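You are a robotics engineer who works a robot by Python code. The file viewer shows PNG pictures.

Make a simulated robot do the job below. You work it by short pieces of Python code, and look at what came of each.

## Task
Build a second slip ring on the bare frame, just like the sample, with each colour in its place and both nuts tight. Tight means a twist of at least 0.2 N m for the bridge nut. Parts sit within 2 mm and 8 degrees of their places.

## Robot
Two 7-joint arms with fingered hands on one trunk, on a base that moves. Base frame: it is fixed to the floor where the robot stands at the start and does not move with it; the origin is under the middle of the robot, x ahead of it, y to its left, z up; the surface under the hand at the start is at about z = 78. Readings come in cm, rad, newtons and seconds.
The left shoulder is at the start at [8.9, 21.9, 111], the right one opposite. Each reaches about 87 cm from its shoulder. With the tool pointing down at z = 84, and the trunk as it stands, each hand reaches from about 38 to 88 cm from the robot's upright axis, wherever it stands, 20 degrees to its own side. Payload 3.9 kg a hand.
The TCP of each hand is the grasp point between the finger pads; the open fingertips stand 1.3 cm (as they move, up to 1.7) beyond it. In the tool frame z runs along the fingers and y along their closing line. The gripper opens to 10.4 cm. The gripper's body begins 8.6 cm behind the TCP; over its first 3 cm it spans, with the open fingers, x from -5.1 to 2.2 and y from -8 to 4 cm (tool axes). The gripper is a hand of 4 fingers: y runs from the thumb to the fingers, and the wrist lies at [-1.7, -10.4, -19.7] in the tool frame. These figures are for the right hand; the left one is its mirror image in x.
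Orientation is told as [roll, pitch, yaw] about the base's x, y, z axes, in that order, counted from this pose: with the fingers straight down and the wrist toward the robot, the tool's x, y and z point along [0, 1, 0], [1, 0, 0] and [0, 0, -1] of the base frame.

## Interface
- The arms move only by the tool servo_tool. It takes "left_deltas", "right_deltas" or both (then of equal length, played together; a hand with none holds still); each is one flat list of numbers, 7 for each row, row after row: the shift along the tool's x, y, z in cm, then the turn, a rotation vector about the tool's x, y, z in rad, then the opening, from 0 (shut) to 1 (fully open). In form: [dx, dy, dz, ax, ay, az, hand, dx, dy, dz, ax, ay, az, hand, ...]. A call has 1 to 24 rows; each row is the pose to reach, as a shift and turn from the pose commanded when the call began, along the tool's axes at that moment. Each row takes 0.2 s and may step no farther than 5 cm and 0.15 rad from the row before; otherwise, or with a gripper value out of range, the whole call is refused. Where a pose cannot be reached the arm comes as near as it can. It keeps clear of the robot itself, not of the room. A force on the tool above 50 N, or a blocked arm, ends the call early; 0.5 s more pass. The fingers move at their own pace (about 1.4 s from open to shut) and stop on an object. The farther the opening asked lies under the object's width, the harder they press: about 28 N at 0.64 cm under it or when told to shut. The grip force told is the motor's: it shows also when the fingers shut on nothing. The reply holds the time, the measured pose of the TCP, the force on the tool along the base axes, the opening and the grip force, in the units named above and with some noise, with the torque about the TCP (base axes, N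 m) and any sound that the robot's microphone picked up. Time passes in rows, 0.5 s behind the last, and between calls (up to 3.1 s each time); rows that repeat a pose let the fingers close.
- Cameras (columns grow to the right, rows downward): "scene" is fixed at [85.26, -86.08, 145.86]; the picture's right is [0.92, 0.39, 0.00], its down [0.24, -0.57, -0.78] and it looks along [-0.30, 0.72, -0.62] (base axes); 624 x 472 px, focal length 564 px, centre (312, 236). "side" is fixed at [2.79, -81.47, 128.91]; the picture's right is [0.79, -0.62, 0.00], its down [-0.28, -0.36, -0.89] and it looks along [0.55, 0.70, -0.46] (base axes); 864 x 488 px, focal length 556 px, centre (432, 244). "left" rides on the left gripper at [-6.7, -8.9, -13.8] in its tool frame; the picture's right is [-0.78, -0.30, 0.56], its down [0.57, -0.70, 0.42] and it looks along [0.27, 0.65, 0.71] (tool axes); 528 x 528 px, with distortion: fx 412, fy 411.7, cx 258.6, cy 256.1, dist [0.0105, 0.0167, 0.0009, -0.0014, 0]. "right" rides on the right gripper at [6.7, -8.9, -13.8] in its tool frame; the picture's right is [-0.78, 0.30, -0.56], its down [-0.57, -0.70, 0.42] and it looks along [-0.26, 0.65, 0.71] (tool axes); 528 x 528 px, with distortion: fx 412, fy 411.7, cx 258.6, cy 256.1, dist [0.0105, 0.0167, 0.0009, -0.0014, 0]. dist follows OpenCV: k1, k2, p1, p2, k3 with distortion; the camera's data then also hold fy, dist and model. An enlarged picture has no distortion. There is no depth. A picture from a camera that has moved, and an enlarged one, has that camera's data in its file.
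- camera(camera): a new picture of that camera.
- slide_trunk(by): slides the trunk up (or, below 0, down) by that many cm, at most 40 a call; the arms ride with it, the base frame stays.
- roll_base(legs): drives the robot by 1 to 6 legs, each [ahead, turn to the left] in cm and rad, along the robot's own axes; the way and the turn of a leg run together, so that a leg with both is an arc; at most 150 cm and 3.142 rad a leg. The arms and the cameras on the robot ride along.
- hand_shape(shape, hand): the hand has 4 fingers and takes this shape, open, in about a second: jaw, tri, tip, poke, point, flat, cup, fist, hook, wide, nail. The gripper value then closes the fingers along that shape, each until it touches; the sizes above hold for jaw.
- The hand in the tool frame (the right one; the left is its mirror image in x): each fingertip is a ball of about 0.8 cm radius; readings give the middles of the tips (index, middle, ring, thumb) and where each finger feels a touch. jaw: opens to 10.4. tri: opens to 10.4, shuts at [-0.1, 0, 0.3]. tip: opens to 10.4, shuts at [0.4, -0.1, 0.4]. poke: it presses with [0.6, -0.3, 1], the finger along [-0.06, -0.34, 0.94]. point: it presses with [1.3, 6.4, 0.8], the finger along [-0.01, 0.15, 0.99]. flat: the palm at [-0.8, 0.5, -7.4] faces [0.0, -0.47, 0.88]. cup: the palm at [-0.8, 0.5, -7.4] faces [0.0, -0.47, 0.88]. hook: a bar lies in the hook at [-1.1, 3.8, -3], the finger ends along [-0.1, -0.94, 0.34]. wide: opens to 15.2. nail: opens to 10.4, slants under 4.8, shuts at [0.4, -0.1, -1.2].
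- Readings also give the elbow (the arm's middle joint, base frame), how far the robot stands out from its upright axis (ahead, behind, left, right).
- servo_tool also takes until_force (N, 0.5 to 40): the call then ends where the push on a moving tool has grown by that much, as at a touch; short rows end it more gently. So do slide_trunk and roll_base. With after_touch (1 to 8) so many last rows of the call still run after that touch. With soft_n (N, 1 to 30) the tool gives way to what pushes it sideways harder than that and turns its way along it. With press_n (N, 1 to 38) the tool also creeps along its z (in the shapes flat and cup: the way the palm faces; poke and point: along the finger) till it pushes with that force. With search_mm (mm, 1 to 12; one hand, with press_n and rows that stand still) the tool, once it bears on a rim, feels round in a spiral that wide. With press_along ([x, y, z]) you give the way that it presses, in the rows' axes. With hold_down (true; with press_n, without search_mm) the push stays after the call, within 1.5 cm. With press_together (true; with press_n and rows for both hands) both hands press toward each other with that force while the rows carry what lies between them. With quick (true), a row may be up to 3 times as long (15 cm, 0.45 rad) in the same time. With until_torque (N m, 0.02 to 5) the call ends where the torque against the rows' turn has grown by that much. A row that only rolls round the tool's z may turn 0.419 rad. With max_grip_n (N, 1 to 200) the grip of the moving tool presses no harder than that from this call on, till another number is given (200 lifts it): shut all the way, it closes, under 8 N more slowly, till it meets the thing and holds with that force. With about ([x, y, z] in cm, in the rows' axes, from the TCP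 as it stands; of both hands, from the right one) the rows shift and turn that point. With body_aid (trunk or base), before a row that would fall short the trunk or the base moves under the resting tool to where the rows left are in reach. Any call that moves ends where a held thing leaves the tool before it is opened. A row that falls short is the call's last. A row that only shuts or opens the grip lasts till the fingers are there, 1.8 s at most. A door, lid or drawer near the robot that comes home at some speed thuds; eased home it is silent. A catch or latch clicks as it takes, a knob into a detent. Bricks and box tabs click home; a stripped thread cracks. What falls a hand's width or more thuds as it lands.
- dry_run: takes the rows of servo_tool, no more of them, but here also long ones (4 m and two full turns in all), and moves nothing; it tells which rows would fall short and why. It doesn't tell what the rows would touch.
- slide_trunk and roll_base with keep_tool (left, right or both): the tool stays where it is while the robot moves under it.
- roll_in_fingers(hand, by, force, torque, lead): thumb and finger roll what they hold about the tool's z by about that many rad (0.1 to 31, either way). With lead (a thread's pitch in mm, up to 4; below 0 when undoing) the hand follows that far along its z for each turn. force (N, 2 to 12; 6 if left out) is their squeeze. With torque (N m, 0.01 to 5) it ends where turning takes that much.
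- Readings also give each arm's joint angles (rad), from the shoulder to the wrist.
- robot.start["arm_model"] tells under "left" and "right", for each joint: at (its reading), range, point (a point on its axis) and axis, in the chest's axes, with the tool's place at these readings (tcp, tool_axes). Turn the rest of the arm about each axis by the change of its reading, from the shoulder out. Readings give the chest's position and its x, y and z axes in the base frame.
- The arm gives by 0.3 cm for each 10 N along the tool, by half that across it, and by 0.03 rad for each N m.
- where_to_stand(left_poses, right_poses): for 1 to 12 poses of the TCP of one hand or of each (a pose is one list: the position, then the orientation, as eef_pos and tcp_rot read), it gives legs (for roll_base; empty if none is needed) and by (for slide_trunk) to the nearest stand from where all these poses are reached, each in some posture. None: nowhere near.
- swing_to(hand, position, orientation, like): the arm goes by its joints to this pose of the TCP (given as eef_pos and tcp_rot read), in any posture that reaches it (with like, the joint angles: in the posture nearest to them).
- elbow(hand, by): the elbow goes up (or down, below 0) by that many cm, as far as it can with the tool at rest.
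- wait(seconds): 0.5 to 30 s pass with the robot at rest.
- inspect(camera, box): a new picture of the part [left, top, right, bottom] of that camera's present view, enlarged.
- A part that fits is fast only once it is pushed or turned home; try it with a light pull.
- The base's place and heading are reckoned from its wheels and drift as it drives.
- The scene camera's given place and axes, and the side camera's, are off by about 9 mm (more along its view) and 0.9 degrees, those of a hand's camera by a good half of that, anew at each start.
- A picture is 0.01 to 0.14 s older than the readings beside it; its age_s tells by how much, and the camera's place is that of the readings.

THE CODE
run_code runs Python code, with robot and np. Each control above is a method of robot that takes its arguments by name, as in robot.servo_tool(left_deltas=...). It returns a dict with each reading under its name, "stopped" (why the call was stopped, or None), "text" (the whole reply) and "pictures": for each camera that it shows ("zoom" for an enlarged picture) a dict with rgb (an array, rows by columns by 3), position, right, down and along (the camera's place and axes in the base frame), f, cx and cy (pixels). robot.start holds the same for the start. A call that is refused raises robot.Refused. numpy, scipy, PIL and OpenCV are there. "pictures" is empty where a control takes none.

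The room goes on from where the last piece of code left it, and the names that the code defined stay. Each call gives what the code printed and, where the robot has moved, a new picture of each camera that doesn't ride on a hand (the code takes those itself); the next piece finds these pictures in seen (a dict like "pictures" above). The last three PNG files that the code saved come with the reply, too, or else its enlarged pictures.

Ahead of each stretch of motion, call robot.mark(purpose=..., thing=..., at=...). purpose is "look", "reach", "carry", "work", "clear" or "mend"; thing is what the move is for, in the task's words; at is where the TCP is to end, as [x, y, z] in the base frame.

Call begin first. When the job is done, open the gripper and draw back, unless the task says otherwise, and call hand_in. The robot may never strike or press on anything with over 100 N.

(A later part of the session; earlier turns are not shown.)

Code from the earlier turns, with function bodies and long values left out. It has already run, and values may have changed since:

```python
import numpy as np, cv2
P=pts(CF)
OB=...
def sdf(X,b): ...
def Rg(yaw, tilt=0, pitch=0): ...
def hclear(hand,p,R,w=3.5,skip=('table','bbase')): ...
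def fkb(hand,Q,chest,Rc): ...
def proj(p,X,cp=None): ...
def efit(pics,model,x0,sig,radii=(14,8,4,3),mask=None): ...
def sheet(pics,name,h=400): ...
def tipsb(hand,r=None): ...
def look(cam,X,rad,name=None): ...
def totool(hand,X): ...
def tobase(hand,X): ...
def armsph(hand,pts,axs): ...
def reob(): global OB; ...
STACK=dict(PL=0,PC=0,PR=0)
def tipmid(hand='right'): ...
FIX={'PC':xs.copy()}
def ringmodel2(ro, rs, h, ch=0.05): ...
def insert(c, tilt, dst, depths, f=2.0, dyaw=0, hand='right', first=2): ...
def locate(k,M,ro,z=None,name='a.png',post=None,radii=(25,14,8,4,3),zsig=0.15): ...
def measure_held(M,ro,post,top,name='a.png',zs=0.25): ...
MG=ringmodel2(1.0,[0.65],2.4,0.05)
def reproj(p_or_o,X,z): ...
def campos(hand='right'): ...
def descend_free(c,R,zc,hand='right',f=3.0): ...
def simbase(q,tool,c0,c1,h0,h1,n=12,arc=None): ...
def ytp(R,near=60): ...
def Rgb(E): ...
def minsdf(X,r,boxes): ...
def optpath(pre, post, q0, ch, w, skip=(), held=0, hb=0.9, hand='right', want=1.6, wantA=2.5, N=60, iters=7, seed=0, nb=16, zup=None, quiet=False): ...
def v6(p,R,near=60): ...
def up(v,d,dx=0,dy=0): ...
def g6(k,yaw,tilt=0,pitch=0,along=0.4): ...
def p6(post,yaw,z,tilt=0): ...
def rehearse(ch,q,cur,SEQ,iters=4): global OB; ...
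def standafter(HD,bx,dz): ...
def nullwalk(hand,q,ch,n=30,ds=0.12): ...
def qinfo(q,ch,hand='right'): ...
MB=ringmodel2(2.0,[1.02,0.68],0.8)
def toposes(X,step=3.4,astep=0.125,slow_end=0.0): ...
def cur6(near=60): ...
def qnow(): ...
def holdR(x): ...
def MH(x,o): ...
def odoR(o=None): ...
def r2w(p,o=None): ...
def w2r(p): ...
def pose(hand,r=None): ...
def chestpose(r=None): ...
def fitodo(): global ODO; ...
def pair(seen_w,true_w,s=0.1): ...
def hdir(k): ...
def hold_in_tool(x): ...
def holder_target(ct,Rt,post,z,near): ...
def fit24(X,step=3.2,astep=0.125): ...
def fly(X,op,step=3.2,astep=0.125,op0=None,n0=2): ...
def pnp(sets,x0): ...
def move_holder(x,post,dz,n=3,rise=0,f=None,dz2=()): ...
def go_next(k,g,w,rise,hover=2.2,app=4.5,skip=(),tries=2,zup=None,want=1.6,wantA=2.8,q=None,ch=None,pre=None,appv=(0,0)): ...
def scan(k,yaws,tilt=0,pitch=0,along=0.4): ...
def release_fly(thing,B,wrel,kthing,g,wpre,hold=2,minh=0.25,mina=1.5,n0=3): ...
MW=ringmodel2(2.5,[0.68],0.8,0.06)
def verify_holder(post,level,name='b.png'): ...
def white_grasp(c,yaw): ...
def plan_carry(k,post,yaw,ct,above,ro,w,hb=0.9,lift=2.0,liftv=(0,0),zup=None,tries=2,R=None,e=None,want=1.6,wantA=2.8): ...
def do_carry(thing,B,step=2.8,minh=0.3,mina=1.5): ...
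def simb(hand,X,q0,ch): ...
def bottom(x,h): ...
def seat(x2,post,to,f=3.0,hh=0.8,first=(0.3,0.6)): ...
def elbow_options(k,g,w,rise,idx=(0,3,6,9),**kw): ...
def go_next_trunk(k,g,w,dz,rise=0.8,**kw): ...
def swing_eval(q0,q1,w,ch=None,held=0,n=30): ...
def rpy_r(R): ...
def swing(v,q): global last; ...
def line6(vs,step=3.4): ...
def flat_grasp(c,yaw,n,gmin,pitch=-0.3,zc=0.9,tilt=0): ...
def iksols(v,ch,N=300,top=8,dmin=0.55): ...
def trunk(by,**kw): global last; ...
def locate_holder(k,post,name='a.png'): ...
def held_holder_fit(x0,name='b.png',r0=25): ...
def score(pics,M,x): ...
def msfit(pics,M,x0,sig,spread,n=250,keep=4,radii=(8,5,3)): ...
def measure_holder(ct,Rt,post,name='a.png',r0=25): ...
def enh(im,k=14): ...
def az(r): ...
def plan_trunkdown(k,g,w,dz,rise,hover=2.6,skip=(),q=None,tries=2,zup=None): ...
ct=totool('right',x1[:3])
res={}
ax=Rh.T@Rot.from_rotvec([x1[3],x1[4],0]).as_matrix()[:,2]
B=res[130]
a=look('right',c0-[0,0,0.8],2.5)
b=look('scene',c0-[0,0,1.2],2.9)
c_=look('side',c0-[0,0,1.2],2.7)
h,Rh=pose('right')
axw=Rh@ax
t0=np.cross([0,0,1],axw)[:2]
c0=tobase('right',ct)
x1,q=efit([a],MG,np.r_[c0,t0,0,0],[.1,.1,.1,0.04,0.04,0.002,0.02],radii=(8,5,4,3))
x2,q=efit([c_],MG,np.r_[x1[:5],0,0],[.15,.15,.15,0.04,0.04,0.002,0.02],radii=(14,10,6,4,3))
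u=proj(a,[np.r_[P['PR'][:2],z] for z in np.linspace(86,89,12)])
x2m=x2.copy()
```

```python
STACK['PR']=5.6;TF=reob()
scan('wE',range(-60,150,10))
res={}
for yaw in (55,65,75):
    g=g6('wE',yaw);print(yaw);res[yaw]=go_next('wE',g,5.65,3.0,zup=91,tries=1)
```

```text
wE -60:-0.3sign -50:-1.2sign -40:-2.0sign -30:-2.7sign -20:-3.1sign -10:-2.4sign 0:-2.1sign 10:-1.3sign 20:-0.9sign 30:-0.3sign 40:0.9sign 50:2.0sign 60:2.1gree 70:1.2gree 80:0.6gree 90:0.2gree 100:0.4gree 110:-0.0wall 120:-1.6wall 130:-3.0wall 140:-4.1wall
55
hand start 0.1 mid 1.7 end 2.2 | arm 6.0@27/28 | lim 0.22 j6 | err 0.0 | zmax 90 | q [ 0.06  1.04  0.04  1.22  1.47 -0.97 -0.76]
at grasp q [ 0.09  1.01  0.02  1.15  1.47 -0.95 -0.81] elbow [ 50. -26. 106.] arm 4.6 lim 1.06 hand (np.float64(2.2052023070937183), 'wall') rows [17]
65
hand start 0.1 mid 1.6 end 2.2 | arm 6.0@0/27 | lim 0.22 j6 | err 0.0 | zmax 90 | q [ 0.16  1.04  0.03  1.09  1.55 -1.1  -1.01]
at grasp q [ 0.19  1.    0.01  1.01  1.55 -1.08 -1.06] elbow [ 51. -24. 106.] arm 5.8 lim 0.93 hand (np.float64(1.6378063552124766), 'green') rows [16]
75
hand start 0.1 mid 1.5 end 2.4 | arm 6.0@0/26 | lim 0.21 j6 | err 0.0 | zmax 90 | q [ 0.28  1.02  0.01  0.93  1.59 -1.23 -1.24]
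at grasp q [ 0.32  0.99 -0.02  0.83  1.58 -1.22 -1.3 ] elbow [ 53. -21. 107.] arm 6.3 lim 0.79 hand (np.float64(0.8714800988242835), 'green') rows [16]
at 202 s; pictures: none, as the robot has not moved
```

```python
g=g6('wE',56);B=go_next('wE',g,5.65,3.2,zup=91,tries=2);print(B['X'].round(1)[::2]);print(B['hc'].round(1))
r=release_fly('grey spacer',B,3.2,'white disc',g,5.65)
x=locate('wE',MW,2.5,z=78.77,zsig=0.03,post='PR')
```

```text
hand start 0.1 mid 1.7 end 2.2 | arm 6.0@0/28 | lim 0.21 j6 | err 0.0 | zmax 90 | q [ 0.06  1.05  0.04  1.2   1.49 -0.98 -0.78]
hand start 0.1 mid 1.7 end 2.2 | arm 6.0@0/28 | lim 0.21 j6 | err 0.0 | zmax 90 | q [ 0.07  1.04  0.05  1.2   1.48 -0.99 -0.79]
at grasp q [ 0.1   1.01  0.01  1.14  1.49 -0.96 -0.83] elbow [ 50. -25. 106.] arm 4.7 lim 1.05 hand (np.float64(2.1997609758374326), 'wall') rows [17]
[[ 5.890e+01 -2.850e+01  8.570e+01  1.288e+02 -1.990e+01 -5.700e+00]
 [ 5.890e+01 -2.850e+01  8.890e+01  1.288e+02 -1.990e+01 -5.700e+00]
 [ 5.950e+01 -2.850e+01  8.940e+01  1.279e+02 -1.970e+01 -5.600e+00]
 [ 6.110e+01 -2.830e+01  8.990e+01  1.248e+02 -1.900e+01 -5.300e+00]
 [ 6.370e+01 -2.790e+01  9.020e+01  1.189e+02 -1.760e+01 -4.800e+00]
 [ 6.690e+01 -2.720e+01  9.020e+01  1.107e+02 -1.550e+01 -4.200e+00]
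 [ 7.050e+01 -2.600e+01  9.000e+01  1.008e+02 -1.280e+01 -3.600e+00]
 [ 7.420e+01 -2.450e+01  8.950e+01  9.010e+01 -9.900e+00 -2.900e+00]
 [ 7.790e+01 -2.250e+01  8.860e+01  7.960e+01 -6.900e+00 -2.200e+00]
 [ 8.140e+01 -2.020e+01  8.750e+01  7.040e+01 -4.300e+00 -1.500e+00]
 [ 8.430e+01 -1.770e+01  8.620e+01  6.330e+01 -2.200e+00 -9.000e-01]
 [ 8.650e+01 -1.550e+01  8.480e+01  5.860e+01 -8.000e-01 -4.000e-01]
 [ 8.790e+01 -1.370e+01  8.350e+01  5.640e+01 -1.000e-01 -1.000e-01]
 [ 8.840e+01 -1.300e+01  8.240e+01  5.600e+01  0.000e+00  0.000e+00]]
[0.1 1.7 2.2 2.4 2.4 2.3 2.4 2.7 3.3 4.2 5.6 6.  6.  6.  5.3 4.4 3.1 1.7
 1.7 3.  4.  4.8 4.5 3.5 2.8 2.3 2.2 2.2]
t 207.3 stop None pos [88.01, -13.98, 79.42] rot [ 0.3  0.2 55.2] F [-0.4, -0.1, -0.3] T [-0.03, 0.01, 0.04] open 5.57 grip 0.0 tips [0.99, 3.45, -0.54] [0.0, -3.7, -0.82] elb [49.16, -27.01, 106.49] q [0.075, 1.026, 0.051, 1.183, 1.47, -0.993, -0.798] chest [11.24, 3.75, 120.9]
[] gap 5.62 miss [ 0.11  0.01 -0.63 -0.18  0.29  0.23]
q [ 0.08  1.03  0.05  1.18  1.47 -0.99 -0.8 ] elbow [ 50. -26. 106.] arm 5.9 lim 1.01 [[0.99, 3.45, -0.54], [-1.12, -0.31, -4.58], [-2.9, -0.65, -5.36], [0.0, -3.7, -0.82]]
wE [ 8.7988e+01 -1.2770e+01  7.8801e+01  0.0000e+00 -0.0000e+00  1.0000e-03
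 -2.4000e-02] [0.77] was [ 87.92 -12.85  78.78]
at 207 s; pictures: scene, side, a.png
```

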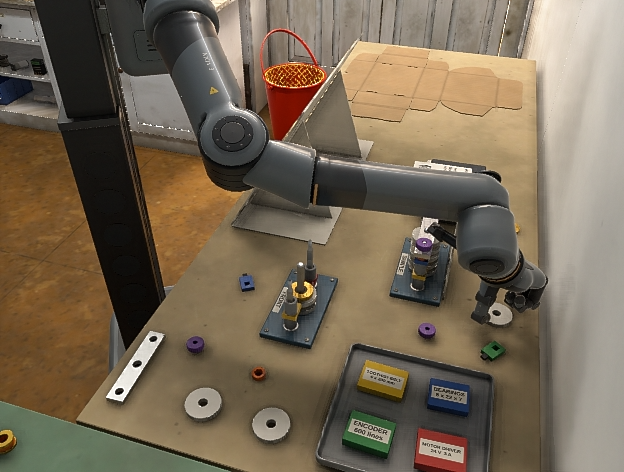

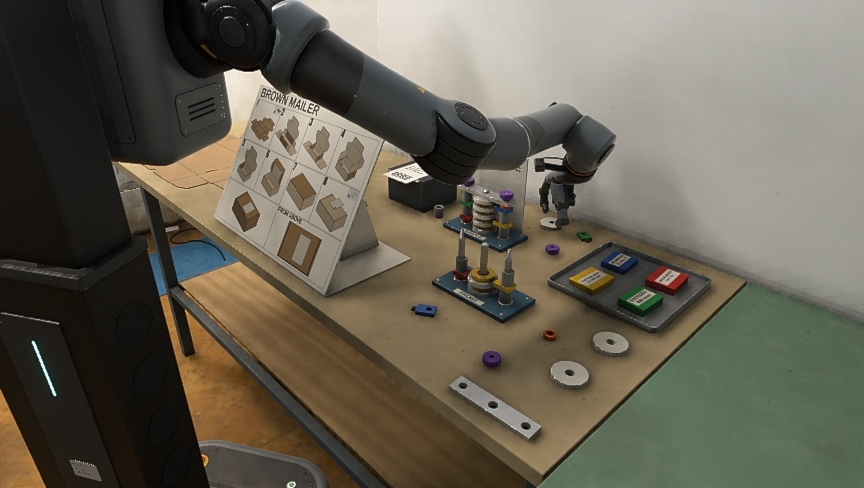

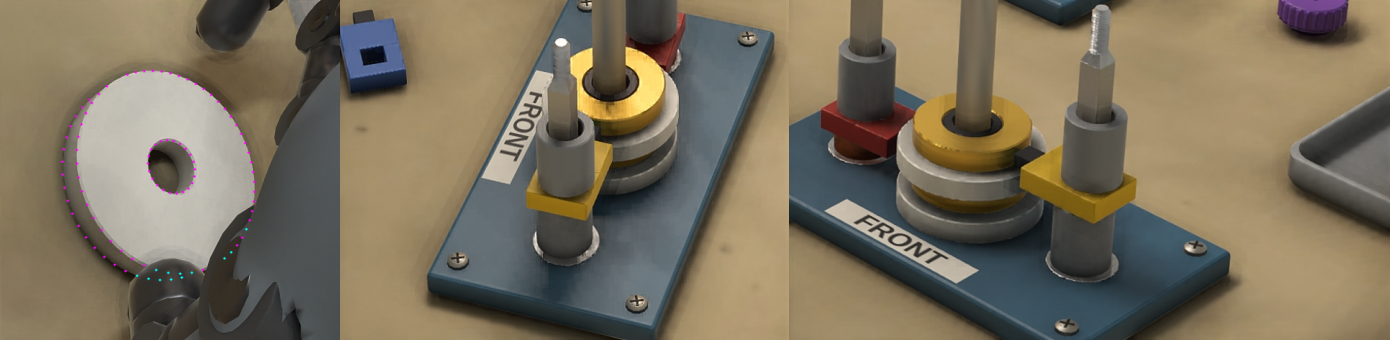

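```python
c=x[:3].copy()
white_grasp(c,56)
print(tipsb('right').round(2),tipmid())
mid=tipmid()[0];ct=np.r_[mid[:2],-0.8];res={}
for yaw in (55,45):
    res[yaw]=plan_carry('wE','PC',yaw,ct,2.1,2.5,4.7,zup=89)
a=look('right',c,3.8);sheet([a],'a.png',340)
```

```text
t 209.1 stop stopped in row 6 (right hand): the force on the tool changed by as much as was asked; the commanded pose now lies on the row's line, as far along as the tool got pos [87.88, -14.04, 78.39] rot [-0.2 -0.5 55.4] F [0.7, 0.0, 1.3] T [-0.04, 0.04, 0.03] open 5.6 grip 0.0 tips [0.99, 3.45, -0.54] [0.02, -3.69, -0.65] elb [49.1, -26.28, 105.64] q [0.084, 1.004, 0.044, 1.159, 1.466, -0.972, -0.829] chest [11.2, 3.73, 120.9]
['right_touch: [-, -, -, [0.52, -3.49, 0.33]]'] ball heights [1.   1.06] off [-0.12 -0.08]
t 210.4 stop None pos [87.8, -13.91, 78.03] rot [-0.2 -0.5 55.4] F [-0.3, -0.8, 4.3] T [-0.07, 0.06, 0.02] open 5.32 grip 6.6 tips [1.0, 2.89, -0.82] [-0.01, -3.32, -0.93] elb [49.0, -25.86, 105.66] q [0.089, 1.0, 0.04, 1.152, 1.464, -0.97, -0.833] chest [11.14, 3.71, 120.96]
['right_touch: [[0.83, 2.23, -0.74], -, -, [0.41, -2.9, -0.16]]'] gap 4.69
[[ 89.06  -9.95  78.87]
 [ 89.05 -13.83  83.41]
 [ 90.38 -15.22  84.23]
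 [ 86.42 -15.67  78.93]] (array([ 0.495, -0.215, -0.875]), np.float64(4.692559097855181))
hand start 2.4 mid 1.6 end 1.7 | arm 4.7@0/23 | lim 0.19 j4 | err 0.0 | zmax 91 | q [-0.89  0.39  0.9   2.31  1.43 -1.35 -0.8 ]
hand start 2.4 mid 1.8 end 1.7 | arm 4.7@0/23 | lim 0.19 j4 | err 0.0 | zmax 91 | q [-0.89  0.39  0.9   2.31  1.43 -1.35 -0.8 ]
down q [-0.86  0.35  0.79  2.22  1.35 -1.28 -0.88] elbow [ 19. -30. 103.] arm 11.9 lim 0.29 rows [17]
hand start 2.4 mid 1.8 end 1.7 | arm 4.7@0/23 | lim 0.13 j4 | err 0.0 | zmax 92 | q [-0.89  0.31  0.88  2.36  1.3  -1.3  -0.64]
hand start 2.4 mid 1.5 end 1.7 | arm 4.7@0/23 | lim 0.13 j4 | err 0.0 | zmax 91 | q [-0.89  0.31  0.88  2.36  1.3  -1.3  -0.64]
down q [-0.87  0.27  0.77  2.28  1.22 -1.23 -0.73] elbow [ 17. -29. 103.] arm 12.2 lim 0.24 rows [16]
at 210 s; pictures: scene, side, a.png
```

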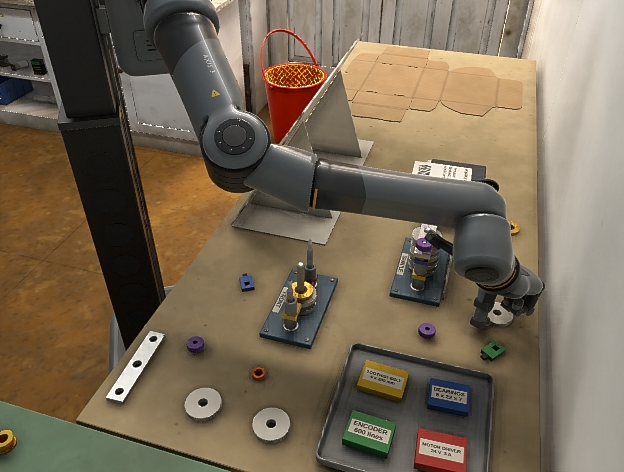

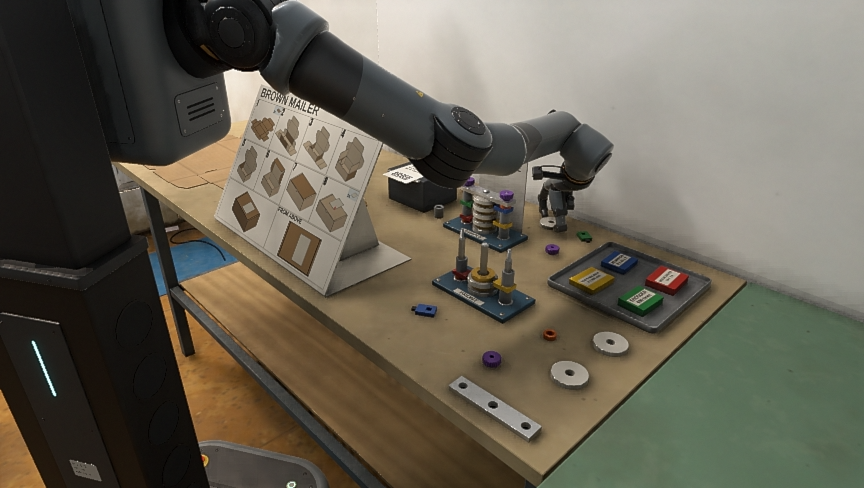

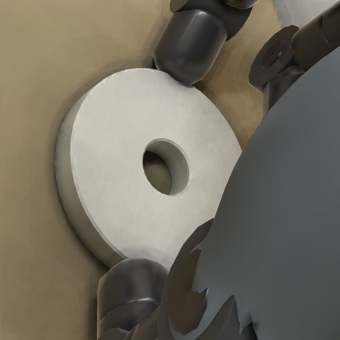

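```python
for yaw in (25,35,45,55):
    Rp=Rg(yaw,0,-0.6)
    print(yaw,[ (z,w,)+tuple(np.round(hclear('right',np.r_[P['PC'][:2],z]-Rp@ct,Rp,w,('table','PC'))[0:1],1))+(hclear('right',np.r_[P['PC'][:2],z]-Rp@ct,Rp,w,('table','PC'))[1],) for z in (85.3,) for w in (4.7,6.5)])
```

```text
25 [(85.3, 4.7, np.float64(0.2), 'PR'), (85.3, 6.5, np.float64(0.2), 'PR')]
35 [(85.3, 4.7, np.float64(0.6), 'PR'), (85.3, 6.5, np.float64(0.6), 'PR')]
45 [(85.3, 4.7, np.float64(1.2), 'stPR'), (85.3, 6.5, np.float64(1.2), 'PR')]
55 [(85.3, 4.7, np.float64(0.7), 'stPR'), (85.3, 6.5, np.float64(0.6), 'stPR')]
at 210 s; pictures: none, as the robot has not moved
```

```python
B=res[45];print(B['X'].round(1)[::2])
r=do_carry('white disc',B)
x1,x2=measure_held(MW,2.5,'PC',0.05)
```

```text
[[ 88.3 -12.9  78.   56.   -0.2  -0.5]
 [ 88.1 -13.1  80.6  55.8  -0.1  -0.5]
 [ 86.7 -14.2  82.4  54.8   0.4  -0.5]
 [ 84.1 -16.   84.5  53.2   0.9  -0.5]
 [ 80.7 -18.2  86.5  51.3   1.2  -0.5]
 [ 76.7 -20.4  88.1  49.4   1.4  -0.5]
 [ 72.4 -22.3  89.4  47.8   1.2  -0.5]
 [ 68.1 -23.6  90.3  46.5   0.9  -0.5]
 [ 64.1 -24.3  90.7  45.7   0.5  -0.5]
 [ 60.9 -24.4  90.8  45.2   0.2  -0.5]
 [ 58.9 -24.3  90.4  45.    0.   -0.5]
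 [ 58.7 -24.2  88.9  45.    0.   -0.5]]
t 214.0 stop None pos [58.34, -25.19, 88.59] rot [ 0.  -0.7 45. ] F [-0.9, -0.6, -0.6] T [0.0, 0.01, 0.01] open 5.28 grip 6.3 tips [0.97, 2.84, -0.9] [-0.03, -3.2, -0.98] elb [16.83, -30.16, 104.34] q [-0.904, 0.326, 0.88, 2.346, 1.325, -1.283, -0.663] chest [11.09, 3.74, 120.98]
['right_touch: [[0.78, 2.45, -0.69], -, -, [0.16, -2.49, -0.8]]'] gap 4.52 miss [ 0.27 -0.29 -0.28  0.62  0.   -0.29]
hand  [ 5.8734e+01 -2.4134e+01  8.9261e+01  1.9000e-02  3.0000e-03 -0.0000e+00
 -1.2000e-02] [0.89] tool [ 0.39  0.12 -0.67] offset [ 0.57 -0.13]
fixed [ 5.8446e+01 -2.4314e+01  8.9395e+01  2.0000e-02  4.0000e-03  2.0000e-03
  2.9000e-02] [0.76, 0.77] offset [ 0.27 -0.32]
at 214 s; pictures: scene, side, a.png
```

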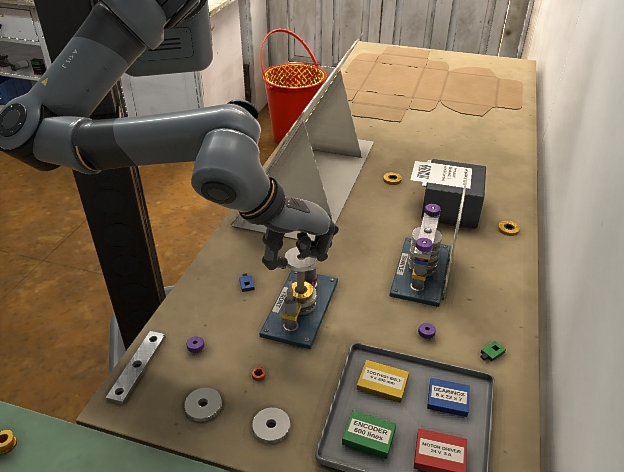

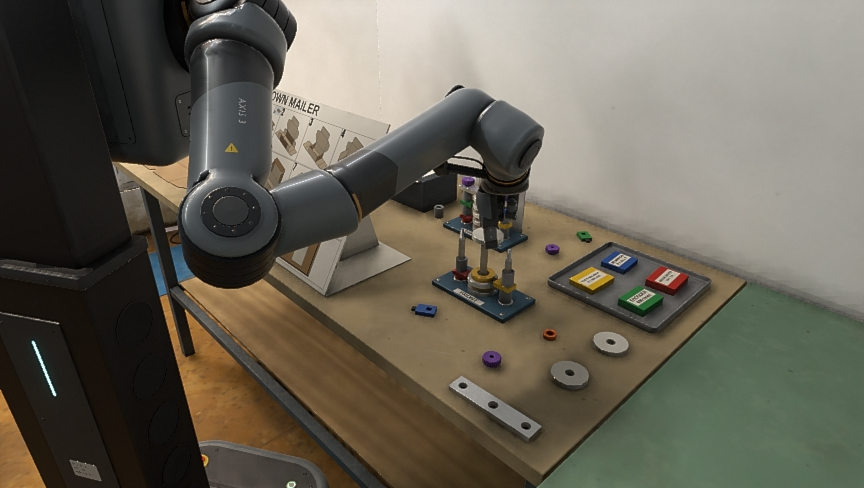

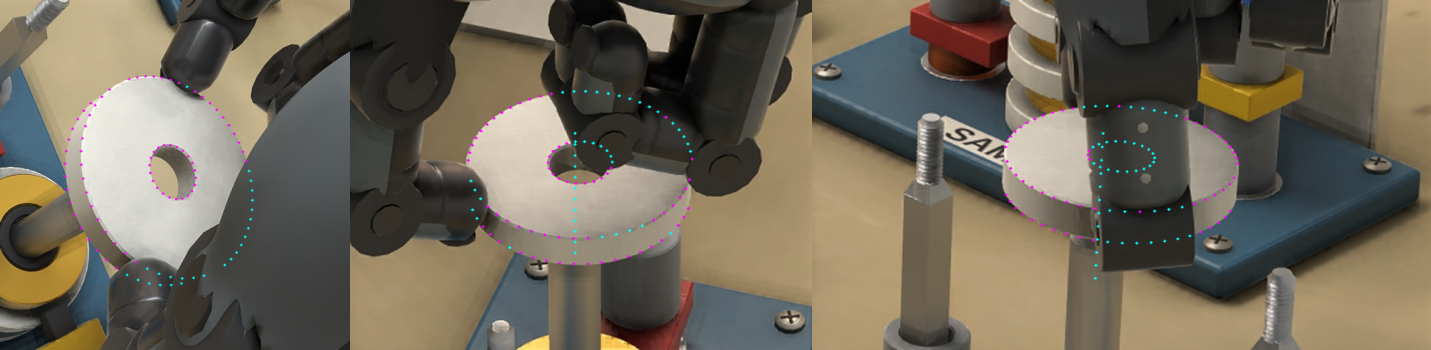

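```python
h,Rh=pose('right');robot.mark(purpose='carry',thing='white disc',at=[float(v) for v in w2r(h+[-0.27,0.32,-4])])
r=seat(x2,'PC',85.4,first=(0.15,0.35))
sheet([look('right',np.r_[P['PC'][:2],85.5],3.8),look('scene',np.r_[P['PC'][:2],84],5),look('side',np.r_[P['PC'][:2],84],5)],'a.png',360)
```

```text
t 216.5 stop None pos [57.94, -24.88, 84.68] rot [-0.5  0.1 44.6] F [0.0, 0.0, -0.6] T [-0.03, 0.0, 0.02] open 5.2 grip 5.9 tips [0.97, 2.84, -0.9] [0.03, -3.21, -1.06] elb [16.71, -29.34, 103.19] q [-0.894, 0.291, 0.777, 2.302, 1.229, -1.216, -0.705] chest [11.07, 3.75, 120.98]
['right_touch: [[0.84, 2.39, -0.68], -, -, [0.15, -2.49, -0.88]]'] went down 3.91
at 217 s; pictures: scene, side, a.png
```

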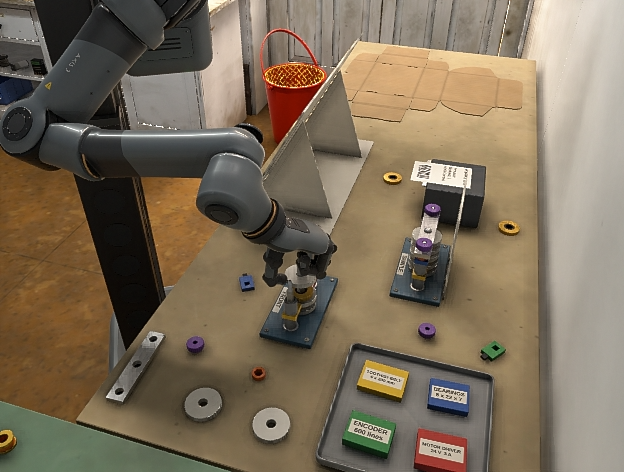

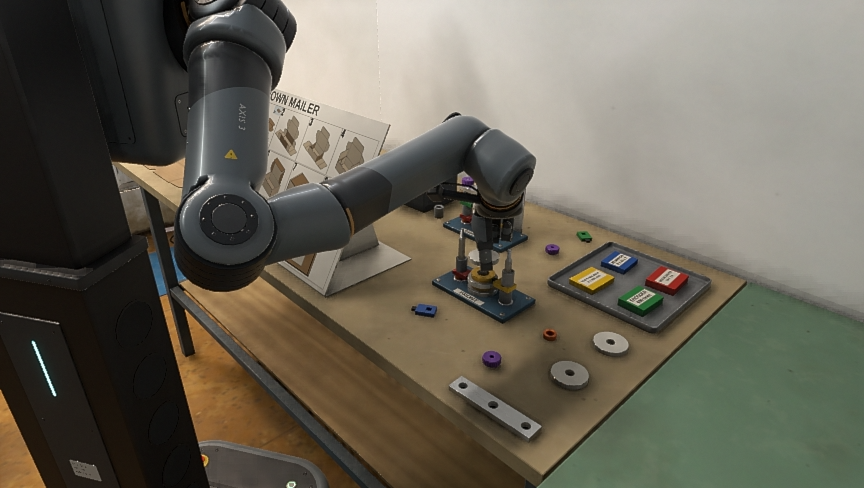

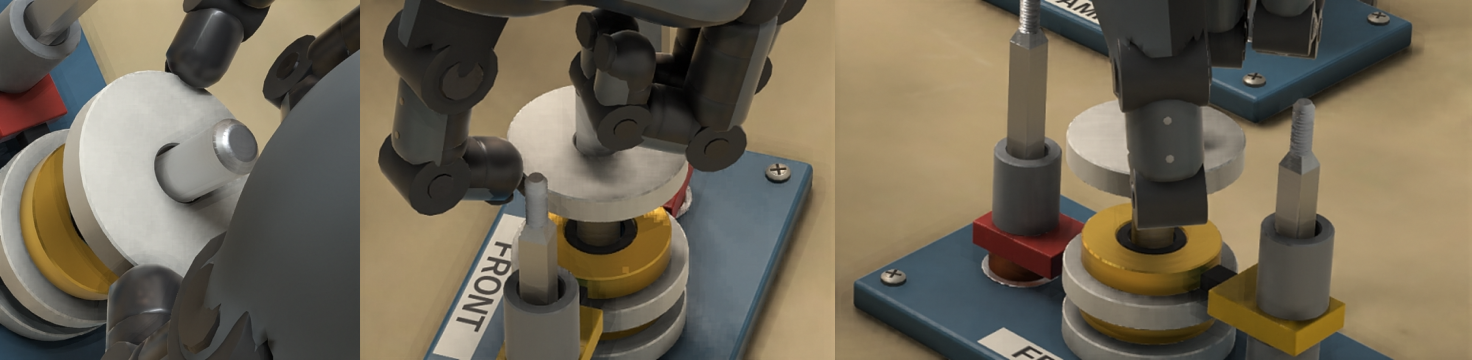

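```python
STACK['PC']=4.0;TF=reob()
scan('b4',range(-70,150,10));scan('b4',range(60,130,6),-8);scan('b4',range(60,130,6),8)
print(P['b4'],{k:(np.round(v[0],1),np.round(v[1],1)) for k,v in OB.items() if k in('box','sign','sample','wall','board','label')}, OB.keys())
g=g6('b4',90)
for zu in (100,):
    B=go_next('b4',g,4.75,4.8,zup=zu,tries=2);print(B['X'].round(1)[::2]);print(B['hc'].round(1));print(B['ac'].round(1))
```

```text
b4 -70:1.1box -60:1.3box -50:1.5box -40:0.9box -30:0.4box -20:0.1box -10:-0.2box 0:-0.2box 10:-0.2box 20:0.0box 30:0.5box 40:1.1box 50:1.0wall 60:0.9wall 70:1.0wall 80:1.2wall 90:1.6wall 100:0.4wall 110:-1.3wall 120:-2.9wall 130:-4.3wall 140:-5.4wall
b4 60:1.6box 66:1.8wall 72:1.9wall 78:2.1wall 84:2.3wall 90:1.5sign 96:0.9sign 102:1.0sign 108:1.5wall 114:0.5wall 120:-0.5wall 126:-1.5wall
b4 60:0.2wall 66:0.1wall 72:0.2wall 78:0.3wall 84:0.3wall 90:-0.4wall 96:-1.5wall 102:-2.5wall 108:-3.5wall 114:-4.4wall 120:-5.3wall 126:-6.0wall
[86.54186761 12.13870565 78.77760584] {'board': (array([41.9, 12.8, 91.3]), array([ 0.3, 21.2, 15.1])), 'sign': (array([78.5, -6.7, 86.2]), array([0.2, 6. , 8.4])), 'sample': (array([74. , -7.1, 83.2]), array([1.4, 6.5, 5.3])), 'box': (array([74.8, 15. , 81.8]), array([5.5, 5.9, 3.8])), 'label': (array([68.4, 14.4, 85.3]), array([2.5, 4. , 0.3])), 'wall': (array([100.9,  -6.1,  99.2]), array([  5., 150., 100.]))} dict_keys(['board', 'bbase', 'tri1a', 'tri1b', 'tri1c', 'tri2a', 'tri2b', 'sign', 'sample', 'sstack', 'splate', 'box', 'label', 'wall', 'tray', 'table', 'PL', 'PC', 'PR', 'plate', 'stack', 'stPL', 'stPR', 'wB', 'wC', 'b1', 'b4', 'g4', 'o2', 'p1', 'p2', 'green', 'blue'])
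hand start 0.3 mid 1.7 end 1.6 | arm 1.6@30/31 | lim 0.12 j4 | err 0.0 | zmax 107 | q [ 0.68  0.83 -0.46  0.91  1.56 -1.13 -1.1 ]
hand start 0.3 mid 1.8 end 1.6 | arm 1.6@30/31 | lim 0.13 j4 | err 0.0 | zmax 106 | q [ 0.68  0.83 -0.46  0.91  1.56 -1.13 -1.1 ]
at grasp q [ 0.71  0.78 -0.47  0.81  1.56 -1.11 -1.17] elbow [ 57. -10. 108.] arm 0.6 lim 0.78 hand (np.float64(1.569122159778264), 'wall') rows [23]
[[ 5.850e+01 -2.420e+01  8.470e+01  4.520e+01 -5.000e-01  1.000e-01]
 [ 5.850e+01 -2.420e+01  8.950e+01  4.520e+01 -5.000e-01  1.000e-01]
 [ 5.900e+01 -2.430e+01  9.170e+01  4.710e+01 -1.000e-01  1.000e-01]
 [ 6.020e+01 -2.420e+01  9.500e+01  5.150e+01  6.000e-01  1.000e-01]
 [ 6.200e+01 -2.310e+01  9.870e+01  5.660e+01  1.200e+00  1.000e-01]
 [ 6.410e+01 -2.090e+01  1.022e+02  6.170e+01  1.700e+00  0.000e+00]
 [ 6.640e+01 -1.740e+01  1.048e+02  6.610e+01  1.900e+00  0.000e+00]
 [ 6.900e+01 -1.300e+01  1.062e+02  6.980e+01  1.800e+00  0.000e+00]
 [ 7.180e+01 -8.000e+00  1.061e+02  7.290e+01  1.500e+00  0.000e+00]
 [ 7.470e+01 -2.700e+00  1.044e+02  7.560e+01  1.000e+00  0.000e+00]
 [ 7.760e+01  2.200e+00  1.012e+02  7.840e+01  5.000e-01  0.000e+00]
 [ 8.060e+01  6.400e+00  9.680e+01  8.140e+01  2.000e-01  0.000e+00]
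 [ 8.330e+01  9.500e+00  9.170e+01  8.450e+01 -1.000e-01  0.000e+00]
 [ 8.550e+01  1.140e+01  8.680e+01  8.750e+01 -1.000e-01  0.000e+00]
 [ 8.680e+01  1.220e+01  8.320e+01  8.970e+01 -0.000e+00  0.000e+00]
 [ 8.700e+01  1.230e+01  8.010e+01  9.000e+01  0.000e+00  0.000e+00]]
[0.3 1.5 2.5 3.1 3.9 6.  6.  6.  6.  6.  6.  6.  6.  6.  6.  6.  6.  6.
 6.  6.  6.  6.  3.8 4.1 5.4 4.2 3.1 2.3 1.8 1.6 1.6]
[6.  6.  6.  6.  6.  6.  6.  6.  6.  6.  6.  6.  6.  6.  6.  6.  6.  6.
 6.  6.  6.  6.  6.  6.  6.  5.3 3.9 2.9 2.2 1.9 1.6]
at 217 s; pictures: none, as the robot has not moved
```

```python
def awhich(q,ch):
    import numpy as np
    Q,PT,AX,ER,RR=None,None,None,None,None
    return None
```

```text
at 217 s; pictures: none, as the robot has not moved
```

```python
def awhich(q,ch,hand='right'):
    _,_,pts,axs=fkb(hand,q,*ch);XA,r=armsph(hand,pts,axs)
    d={k:(sdf(XA[0],b)-r) for k,b in OB.items() if b[0][2]+b[1][2]>85 or k=='table'}
    o=sorted(d,key=lambda k:d[k].min())[:2];return [(k,round(float(d[k].min()),1),int(d[k].argmin())) for k in o]
ch=chestpose();q0=B['Q'][-1]
for yaw,tl in ((90,0),(84,0),(78,0),(70,0),(60,0),(50,0),(84,-5),(78,-5),(70,-5),(60,-5),(95,-3)):
    gg=g6('b4',yaw,tl);Q=simb('right',line6([B['X'][-1],gg])[None],q0,ch)[0][0,-1]
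    print(yaw,tl,hclear('right',gg[:3],Rg(*gg[3:]),4.75,('table','b4')),awhich(Q,ch))
```

```text
Traceback (most recent call last):
  File "code131", line 7, in <module>
    gg=g6('b4',yaw,tl);Q=simb('right',line6([B['X'][-1],gg])[None],q0,ch)[0][0,-1]
                                      ~~~~~~~~~~~~~~~~~~~~~~^^^^^^
TypeError: list indices must be integers or slices, not NoneType
at 217 s; pictures: none, as the robot has not moved
```

```python
def lin(a,b,n=8): return np.array([a+(b-a)*t for t in np.linspace(0,1,n)])
for yaw,tl in ((90,0),(84,0),(78,0),(70,0),(60,0),(50,0),(84,-5),(78,-5),(70,-5),(60,-5),(95,-3)):
    gg=g6('b4',yaw,tl);Q=simb('right',lin(B['X'][-1],gg)[None],q0,ch)[0][0,-1]
    print(yaw,tl,hclear('right',gg[:3],Rg(*gg[3:]),4.75,('table','b4')),awhich(Q,ch))
gg=g6('b4',88,0);Q=simb('right',lin(B['X'][-1],gg)[None],q0,ch)[0][0,-1]
for i,q in nullwalk('right',Q,ch,n=10).items(): print(i,qinfo(q,ch),awhich(q,ch))
```

```text
90 0 (np.float64(1.569122159778264), 'wall') [('board', 0.6, 3), ('wall', 2.0, 15)]
84 0 (np.float64(1.3870586358120296), 'wall') [('board', 1.0, 3), ('wall', 3.1, 15)]
78 0 (np.float64(1.1821547644574981), 'wall') [('board', 1.7, 3), ('sign', 2.7, 10)]
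70 0 (np.float64(0.9931755504344484), 'wall') [('sign', 2.4, 11), ('board', 2.7, 3)]
60 0 (np.float64(0.8971512271189976), 'wall') [('sign', 2.0, 11), ('board', 3.6, 2)]
50 0 (np.float64(0.9594051675443176), 'wall') [('sign', 1.9, 15), ('board', 3.9, 5)]
84 -5 (np.float64(1.9904841910645097), 'wall') [('board', 2.0, 3), ('sign', 2.8, 10)]
78 -5 (np.float64(1.7687186187776691), 'wall') [('sign', 2.6, 10), ('board', 2.7, 3)]
70 -5 (np.float64(1.5473031214922284), 'wall') [('sign', 2.3, 11), ('board', 3.5, 2)]
60 -5 (np.float64(1.3956616471198766), 'wall') [('sign', 2.2, 15), ('board', 4.0, 5)]
95 -3 (np.float64(1.5843377129915517), 'sign') [('board', 0.6, 3), ('wall', 2.1, 15)]
-9 q [ 0.68  0.47  0.24  0.79  0.87 -1.34 -1.24] elbow [ 54.  -5. 104.] arm -3.5 lim 0.67 [('board', -3.5, 3), ('wall', 2.5, 15)]
-8 q [ 0.67  0.5   0.16  0.8   0.95 -1.32 -1.22] elbow [ 55.  -6. 104.] arm -3.4 lim 0.69 [('board', -3.4, 3), ('wall', 2.5, 15)]
-7 q [ 0.66  0.54  0.08  0.81  1.03 -1.29 -1.2 ] elbow [ 55.  -7. 104.] arm -3.3 lim 0.72 [('board', -3.3, 3), ('wall', 2.5, 15)]
-6 q [ 0.65  0.58  0.    0.82  1.1  -1.26 -1.18] elbow [ 55.  -7. 104.] arm -3.2 lim 0.74 [('board', -3.2, 3), ('wall', 2.4, 15)]
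-5 q [ 0.64  0.61 -0.08  0.83  1.18 -1.24 -1.16] elbow [ 55.  -8. 105.] arm -2.8 lim 0.77 [('board', -2.8, 3), ('wall', 2.4, 15)]
-4 q [ 0.64  0.65 -0.15  0.84  1.25 -1.21 -1.15] elbow [ 56.  -9. 105.] arm -2.2 lim 0.80 [('board', -2.2, 3), ('wall', 2.4, 15)]
-3 q [ 0.65  0.69 -0.23  0.84  1.33 -1.18 -1.13] elbow [ 56.  -9. 106.] arm -1.5 lim 0.81 [('board', -1.5, 3), ('wall', 2.4, 15)]
-2 q [ 0.66  0.73 -0.31  0.85  1.4  -1.14 -1.12] elbow [ 56. -10. 106.] arm -0.8 lim 0.81 [('board', -0.8, 3), ('wall', 2.4, 15)]
-1 q [ 0.67  0.76 -0.39  0.85  1.48 -1.11 -1.12] elbow [ 57. -10. 107.] arm -0.1 lim 0.82 [('board', -0.1, 3), ('wall', 2.4, 15)]
0 q [ 0.68  0.79 -0.47  0.85  1.55 -1.08 -1.12] elbow [ 57. -11. 107.] arm 0.7 lim 0.82 [('board', 0.7, 3), ('wall', 2.4, 15)]
1 q [ 0.7   0.83 -0.55  0.85  1.63 -1.05 -1.12] elbow [ 57. -11. 108.] arm 1.4 lim 0.82 [('board', 1.4, 3), ('wall', 2.4, 15)]
2 q [ 0.72  0.85 -0.63  0.85  1.7  -1.02 -1.12] elbow [ 58. -11. 109.] arm 2.1 lim 0.82 [('board', 2.1, 3), ('wall', 2.4, 15)]
3 q [ 0.75  0.88 -0.72  0.85  1.77 -0.99 -1.13] elbow [ 58. -11. 109.] arm 2.4 lim 0.82 [('wall', 2.4, 15), ('board', 2.8, 2)]
4 q [ 0.78  0.9  -0.8   0.85  1.85 -0.96 -1.14] elbow [ 58. -11. 110.] arm 2.4 lim 0.81 [('wall', 2.4, 15), ('board', 3.3, 2)]
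5 q [ 0.81  0.92 -0.88  0.84  1.92 -0.94 -1.15] elbow [ 59. -11. 111.] arm 2.4 lim 0.81 [('wall', 2.4, 15), ('board', 3.8, 2)]
6 q [ 0.84  0.94 -0.96  0.84  2.   -0.92 -1.17] elbow [ 59. -11. 112.] arm 2.4 lim 0.80 [('wall', 2.4, 15), ('board', 4.3, 2)]
7 q [ 0.87  0.95 -1.04  0.83  2.07 -0.9  -1.19] elbow [ 59. -11. 112.] arm 2.4 lim 0.79 [('wall', 2.4, 15), ('board', 4.8, 2)]
8 q [ 0.91  0.96 -1.12  0.82  2.15 -0.88 -1.21] elbow [ 59. -11. 113.] arm 2.5 lim 0.72 [('wall', 2.5, 15), ('board', 5.3, 2)]
9 q [ 0.94  0.97 -1.2   0.81  2.22 -0.86 -1.23] elbow [ 60. -10. 114.] arm 2.5 lim 0.64 [('wall', 2.5, 15), ('board', 5.7, 2)]
at 217 s; pictures: none, as the robot has not moved
```

```python
g=g6('b4',76,-4);B=go_next('b4',g,4.75,4.8,zup=98,tries=3);print(B['X'].round(1)[::2]);print(B['hc'].round(1));print(B['ac'].round(1))
```

```text
hand start 0.3 mid 1.5 end 1.6 | arm 1.9@29/30 | lim 0.13 j4 | err 0.0 | zmax 100 | q [ 0.47  0.8  -0.31  1.2   1.23 -0.99 -0.72]
hand start 0.3 mid 1.7 end 1.6 | arm 2.1@29/30 | lim 0.13 j4 | err 0.0 | zmax 100 | q [ 0.48  0.82 -0.33  1.2   1.25 -0.98 -0.72]
hand start 0.3 mid 1.7 end 1.6 | arm 2.1@29/30 | lim 0.13 j4 | err 0.0 | zmax 100 | q [ 0.48  0.82 -0.33  1.2   1.25 -0.98 -0.72]
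at grasp q [ 0.49  0.78 -0.34  1.14  1.25 -0.95 -0.77] elbow [ 54. -14. 104.] arm 1.2 lim 1.06 hand (np.float64(1.587188503150583), 'wall') rows [23]
[[ 58.5 -24.2  84.7  45.2  -0.5   0.1]
 [ 58.5 -24.2  89.5  45.2  -0.5   0.1]
 [ 59.1 -24.1  90.8  46.9  -0.1   0.1]
 [ 60.5 -23.4  92.7  50.5   0.7   0.1]
 [ 62.6 -21.7  95.   54.5   1.5   0. ]
 [ 65.2 -18.9  97.2  58.2   2.1   0. ]
 [ 68.1 -15.2  99.   61.1   2.2   0. ]
 [ 71.3 -10.7 100.   63.3   1.8   0. ]
 [ 74.5  -5.8  99.8  65.    1.1   0. ]
 [ 77.7  -0.9  98.4  66.5   0.    0. ]
 [ 80.6   3.6  95.8  68.2  -1.1   0. ]
 [ 83.2   7.3  92.3  70.3  -2.2   0. ]
 [ 85.2  10.1  88.3  72.7  -3.2   0. ]
 [ 86.6  11.7  84.6  74.9  -3.8   0. ]
 [ 87.1  12.2  82.4  76.   -4.    0. ]]
[0.3 1.5 2.5 2.8 3.2 3.9 6.  6.  6.  6.  6.  6.  6.  6.  6.  6.  6.  6.
 6.  2.9 1.9 1.8 3.5 4.5 3.5 2.7 2.1 1.7 1.6 1.6]
[6.  6.  6.  6.  6.  6.  6.  6.  6.  6.  6.  6.  6.  6.  6.  6.  6.  6.
 6.  6.  6.  6.  6.  6.  6.  5.1 4.  3.3 2.9 2.1]
at 217 s; pictures: none, as the robot has not moved
```

```python
res={}
for dz in (5,7):
  for yaw,tl in ((76,-4),(84,-3)):
    g=g6('b4',yaw,tl);print(dz,yaw);res[(dz,yaw)]=go_next_trunk('b4',g,4.75,dz,zup=98,tries=1)
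```

```text
5 76
hand start 2.6 mid 1.6 end 1.6 | arm 1.7@28/29 | lim 0.18 j4 | err 0.0 | zmax 106 | q [ 0.51  0.76 -0.39  1.04  1.29 -0.89 -0.83]
at grasp q [ 0.54  0.71 -0.39  0.95  1.31 -0.87 -0.9 ] elbow [ 54. -12. 109.] arm 0.6 lim 0.91 hand (np.float64(1.587188503150583), 'wall') rows [22]
5 84
hand start 2.6 mid 1.8 end 1.7 | arm 1.5@29/30 | lim 0.16 j4 | err 0.0 | zmax 107 | q [ 0.6   0.73 -0.37  0.9   1.4  -1.   -1.07]
at grasp q [ 0.64  0.68 -0.38  0.77  1.42 -0.97 -1.15] elbow [ 55.  -9. 110.] arm 0.8 lim 0.73 hand (np.float64(1.745698301142092), 'wall') rows [23]
7 76
hand start 4.1 mid 1.6 end 1.6 | arm 1.4@29/30 | lim 0.18 j4 | err 0.0 | zmax 106 | q [ 0.53  0.69 -0.34  0.95  1.26 -0.89 -0.9 ]
at grasp q [ 0.57  0.65 -0.35  0.83  1.29 -0.86 -0.99] elbow [ 54. -10. 110.] arm 0.6 lim 0.80 hand (np.float64(1.587188503150583), 'wall') rows [24]
7 84
hand start 4.1 mid 1.9 end 1.7 | arm 1.7@29/30 | lim 0.18 j4 | err 0.0 | zmax 104 | q [ 0.62  0.65 -0.29  0.78  1.33 -1.01 -1.16]
at grasp q [ 0.7   0.6  -0.29  0.58  1.36 -0.97 -1.28] elbow [ 56.  -6. 112.] arm 2.5 lim 0.55 hand (np.float64(1.745698301142092), 'wall') rows [23]
at 217 s; pictures: none, as the robot has not moved
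```

```python
c0,Rc=chestpose()
for (dz,yaw),Bq in res.items():
    chq=(c0+[0,0,dz],Rc);gg=g6('b4',yaw,-4 if yaw==76 else -3);Q=simb('right',lin(Bq['X'][-1],gg)[None],Bq['Q'][-1],chq)[0][0,-1];print(dz,yaw,awhich(Q,chq),Q.round(2))
Q=simb('right',lin(B['X'][-1],g6('b4',76,-4))[None],B['Q'][-1],(c0,Rc))[0][0,-1];print(0,awhich(Q,(c0,Rc)),Q.round(2))
print({k:(np.round(v[0],1),np.round(v[1],1)) for k,v in OB.items() if k in('board','tri1a','tri1b','tri1c','tri2a','tri2b')},OB['board'][2].round(2))
_,_,pts,axs=fkb('right',Q,c0,Rc);print(pts[0].round(1));print(np.c_[armsph('right',pts,axs)[0][0],armsph('right',pts,axs)[1]].round(1))
```

```text
5 76 [('board', 0.6, 3), ('sign', 3.5, 10)] [ 0.54  0.71 -0.39  0.95  1.31 -0.87 -0.9 ]
5 84 [('board', 0.8, 3), ('sign', 4.1, 10)] [ 0.64  0.68 -0.38  0.77  1.42 -0.97 -1.15]
7 76 [('board', 0.6, 3), ('sign', 3.9, 15)] [ 0.57  0.65 -0.35  0.83  1.29 -0.86 -0.99]
7 84 [('board', 2.5, 3), ('wall', 4.2, 15)] [ 0.7   0.6  -0.29  0.58  1.36 -0.97 -1.28]
0 [('board', 1.2, 3), ('sign', 2.3, 10)] [ 0.49  0.78 -0.34  1.14  1.25 -0.95 -0.77]
{'board': (array([41.9, 12.8, 91.3]), array([ 0.3, 21.2, 15.1])), 'tri1a': (array([47.6,  0.6, 82.3]), array([5.8, 0.2, 4. ])), 'tri1b': (array([47.6,  0.6, 90.3]), array([3.8, 0.2, 4. ])), 'tri1c': (array([47.6,  0.6, 96.3]), array([1.5, 0.2, 2.5])), 'tri2a': (array([45. , 25.9, 82.3]), array([5.8, 0.2, 4. ])), 'tri2b': (array([45. , 25.9, 90.3]), array([3.8, 0.2, 4. ]))} [[ 0.86 -0.11  0.5 ]
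 [ 0.09  0.99  0.06]
 [-0.5  -0.01  0.86]]
[[ 26.3  -3.8 121. ]
 [ 31.3  -8.7 121.2]
 [ 37.7 -11.1 115.9]
 [ 54.2 -14.2 104.2]
 [ 63.8  -8.8 101.5]
 [ 84.9   1.9  97.6]
 [ 86.    5.1  93.2]]
[[ 37.7 -11.1 115.9   5.3]
 [ 43.2 -12.1 112.    5.5]
 [ 48.7 -13.2 108.1   5.8]
 [ 54.2 -14.2 104.2   6. ]
 [ 54.2 -14.2 104.2   6. ]
 [ 59.  -11.5 102.9   5.2]
 [ 63.8  -8.8 101.5   4.5]
 [ 69.5  -4.9 100.7   4. ]
 [ 71.6  -3.1 100.5   3.9]
 [ 73.6  -1.3 100.3   3.8]
 [ 75.6   0.4 100.1   3.8]
 [ 77.7   2.2  99.9   3.7]
 [ 79.7   4.   99.7   3.6]
 [ 81.7   5.8  99.5   3.5]
 [ 83.7   3.4  98.3   4. ]
 [ 85.3   1.4  97.3   4. ]]
at 217 s; pictures: none, as the robot has not moved
```

```python
def go_full(k,g,w,dz=0,rise=4.8,zup=98,tries=2,wantA=3.5,hover=2.2,app=4.5,want=1.6,iters=7):
    c,Rc=chestpose();ch=(c+[0,0,dz],Rc);c6=up(cur6(g[3]),dz);pre=[c6,up(c6,max(rise-dz,0.8))];best=None
    for sd in range(tries):
        r1=optpath(pre,[up(g,app),up(g,hover),up(g,hover/2),g],qnow(),ch,w,skip=(k,),iters=iters,N=50,seed=sd,zup=zup,want=want,wantA=wantA,quiet=True)
        if best is None or r1['cost']<best['cost']: best=r1
    Q=best['Q'][-1];print(dz,g[3:].round(0),'cost %.0f'%best['cost'],'hand',best['hc'][best['nA']:].min().round(1),'arm',best['ac'].min().round(1),awhich(Q,ch),'lim %.2f err %.1f zmax %.0f'%(best['lim'],best['err'],best['X'][:,2].max()),Q.round(2))
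    for key in('X','Q','hc','ac'): best[key]=best[key][:-2]
    return best
res={}
for dz,yaw,tl in ((0,68,-5),(0,60,-6),(8,80,-4),(8,84,-3),(9,76,-4),(10,70,-5),(12,66,-5)):
    res[(dz,yaw)]=go_full('b4',g6('b4',yaw,tl),4.75,dz,tries=1)
```

```text
0 [68. -5.  0.] cost 127 hand 1.5 arm 2.2 [('sign', 2.2, 11), ('board', 2.4, 3)] lim 0.13 err 0.0 zmax 100 [ 0.43  0.8  -0.37  1.24  1.12 -0.87 -0.52]
0 [60. -6.  0.] cost 129 hand 1.5 arm 2.0 [('sign', 2.0, 15), ('board', 2.7, 5)] lim 0.13 err 0.0 zmax 100 [ 0.38  0.78 -0.36  1.3   0.93 -0.84 -0.28]
8 [80. -4.  0.] cost 117 hand 1.7 arm 2.0 [('board', 2.2, 3), ('sign', 4.4, 15)] lim 0.16 err 0.0 zmax 107 [ 0.64  0.61 -0.34  0.67  1.36 -0.89 -1.17]
8 [84. -3.  0.] cost 92 hand 1.7 arm 2.9 [('wall', 4.4, 15), ('sign', 5.1, 15)] lim 0.19 err 0.1 zmax 106 [ 0.79  0.56 -0.31  0.39  1.42 -0.95 -1.39]
9 [76. -4.  0.] cost 110 hand 1.6 arm 2.2 [('board', 2.3, 3), ('sign', 3.8, 15)] lim 0.17 err 0.0 zmax 108 [ 0.62  0.6  -0.33  0.68  1.32 -0.84 -1.1 ]
10 [70. -5.  0.] cost 112 hand 1.5 arm 2.0 [('board', 2.0, 3), ('sign', 2.8, 15)] lim 0.17 err 0.0 zmax 109 [ 0.56  0.6  -0.36  0.76  1.23 -0.74 -0.92]
12 [66. -5.  0.] cost 98 hand 1.5 arm 2.2 [('sign', 2.2, 15), ('board', 3.4, 3)] lim 0.19 err 0.0 zmax 106 [ 0.59  0.53 -0.29  0.65  1.16 -0.69 -0.92]
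at 217 s; pictures: none, as the robot has not moved
```

```python
B=res[(0,68)];g=g6('b4',68,-5);print(B['X'].round(1)[::2]);print(B['hc'].round(1));print(B['ac'].round(1))
r=release_fly('white disc',B,6.5,'brass ring',g,4.75)
print(awhich(qnow(),chestpose()))
x=locate('b4',MB,2.0,z=78.77,zsig=0.03,post='PC')
```

```text
[[ 5.850e+01 -2.420e+01  8.470e+01  4.520e+01 -5.000e-01  1.000e-01]
 [ 5.850e+01 -2.420e+01  8.950e+01  4.520e+01 -5.000e-01  1.000e-01]
 [ 5.920e+01 -2.420e+01  9.160e+01  4.670e+01 -3.000e-01  1.000e-01]
 [ 6.080e+01 -2.370e+01  9.430e+01  5.020e+01  0.000e+00  1.000e-01]
 [ 6.330e+01 -2.210e+01  9.690e+01  5.470e+01  2.000e-01  0.000e+00]
 [ 6.620e+01 -1.930e+01  9.900e+01  5.930e+01  0.000e+00  0.000e+00]
 [ 6.950e+01 -1.540e+01  1.002e+02  6.350e+01 -5.000e-01  0.000e+00]
 [ 7.280e+01 -1.060e+01  1.005e+02  6.680e+01 -1.300e+00  0.000e+00]
 [ 7.600e+01 -5.400e+00  9.960e+01  6.910e+01 -2.200e+00  0.000e+00]
 [ 7.910e+01 -3.000e-01  9.770e+01  7.030e+01 -3.200e+00  0.000e+00]
 [ 8.180e+01  4.300e+00  9.500e+01  7.060e+01 -4.000e+00  0.000e+00]
 [ 8.400e+01  8.000e+00  9.170e+01  7.010e+01 -4.700e+00  0.000e+00]
 [ 8.570e+01  1.050e+01  8.820e+01  6.920e+01 -5.000e+00  0.000e+00]
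 [ 8.670e+01  1.180e+01  8.490e+01  6.840e+01 -5.000e+00  0.000e+00]
 [ 8.710e+01  1.210e+01  8.240e+01  6.800e+01 -5.000e+00  0.000e+00]]
[0.3 1.5 2.5 3.1 3.8 6.  6.  6.  6.  6.  6.  6.  6.  6.  6.  6.  6.  6.
 3.3 2.3 1.9 2.7 4.5 4.  3.1 2.4 1.9 1.6 1.5 1.5]
[6.  6.  6.  6.  6.  6.  6.  6.  6.  6.  6.  6.  6.  6.  6.  6.  6.  6.
 6.  6.  6.  6.  6.  6.  6.  5.3 4.6 4.1 3.8 3.2]
t 223.0 stop None pos [87.01, 11.16, 80.11] rot [-5.3  0.1 67.7] F [0.5, -1.2, 0.7] T [-0.03, -0.01, 0.03] open 4.79 grip 0.2 tips [1.0, 3.05, -1.09] [0.04, -3.19, -1.29] elb [53.06, -16.69, 103.76] q [0.421, 0.822, -0.337, 1.299, 1.103, -0.92, -0.492] chest [11.07, 3.76, 120.94]
[] gap 4.72 miss [ 0.13  0.08  0.02  0.32 -0.33  0.12]
q [ 0.42  0.82 -0.34  1.3   1.1  -0.92 -0.49] elbow [ 53. -16. 104.] arm 3.0 lim 1.09 [[1.0, 3.05, -1.09], [-1.13, -0.24, -4.61], [-3.01, -0.75, -5.45], [0.04, -3.19, -1.29]]
[('board', 3.0, 3), ('sign', 3.8, 11)]
b4 [ 8.6530e+01  1.1879e+01  7.8845e+01  0.0000e+00 -0.0000e+00  3.0000e-03
 -2.8000e-02] [0.87] was [86.54 12.14 78.78]
at 223 s; pictures: scene, side, a.png
```

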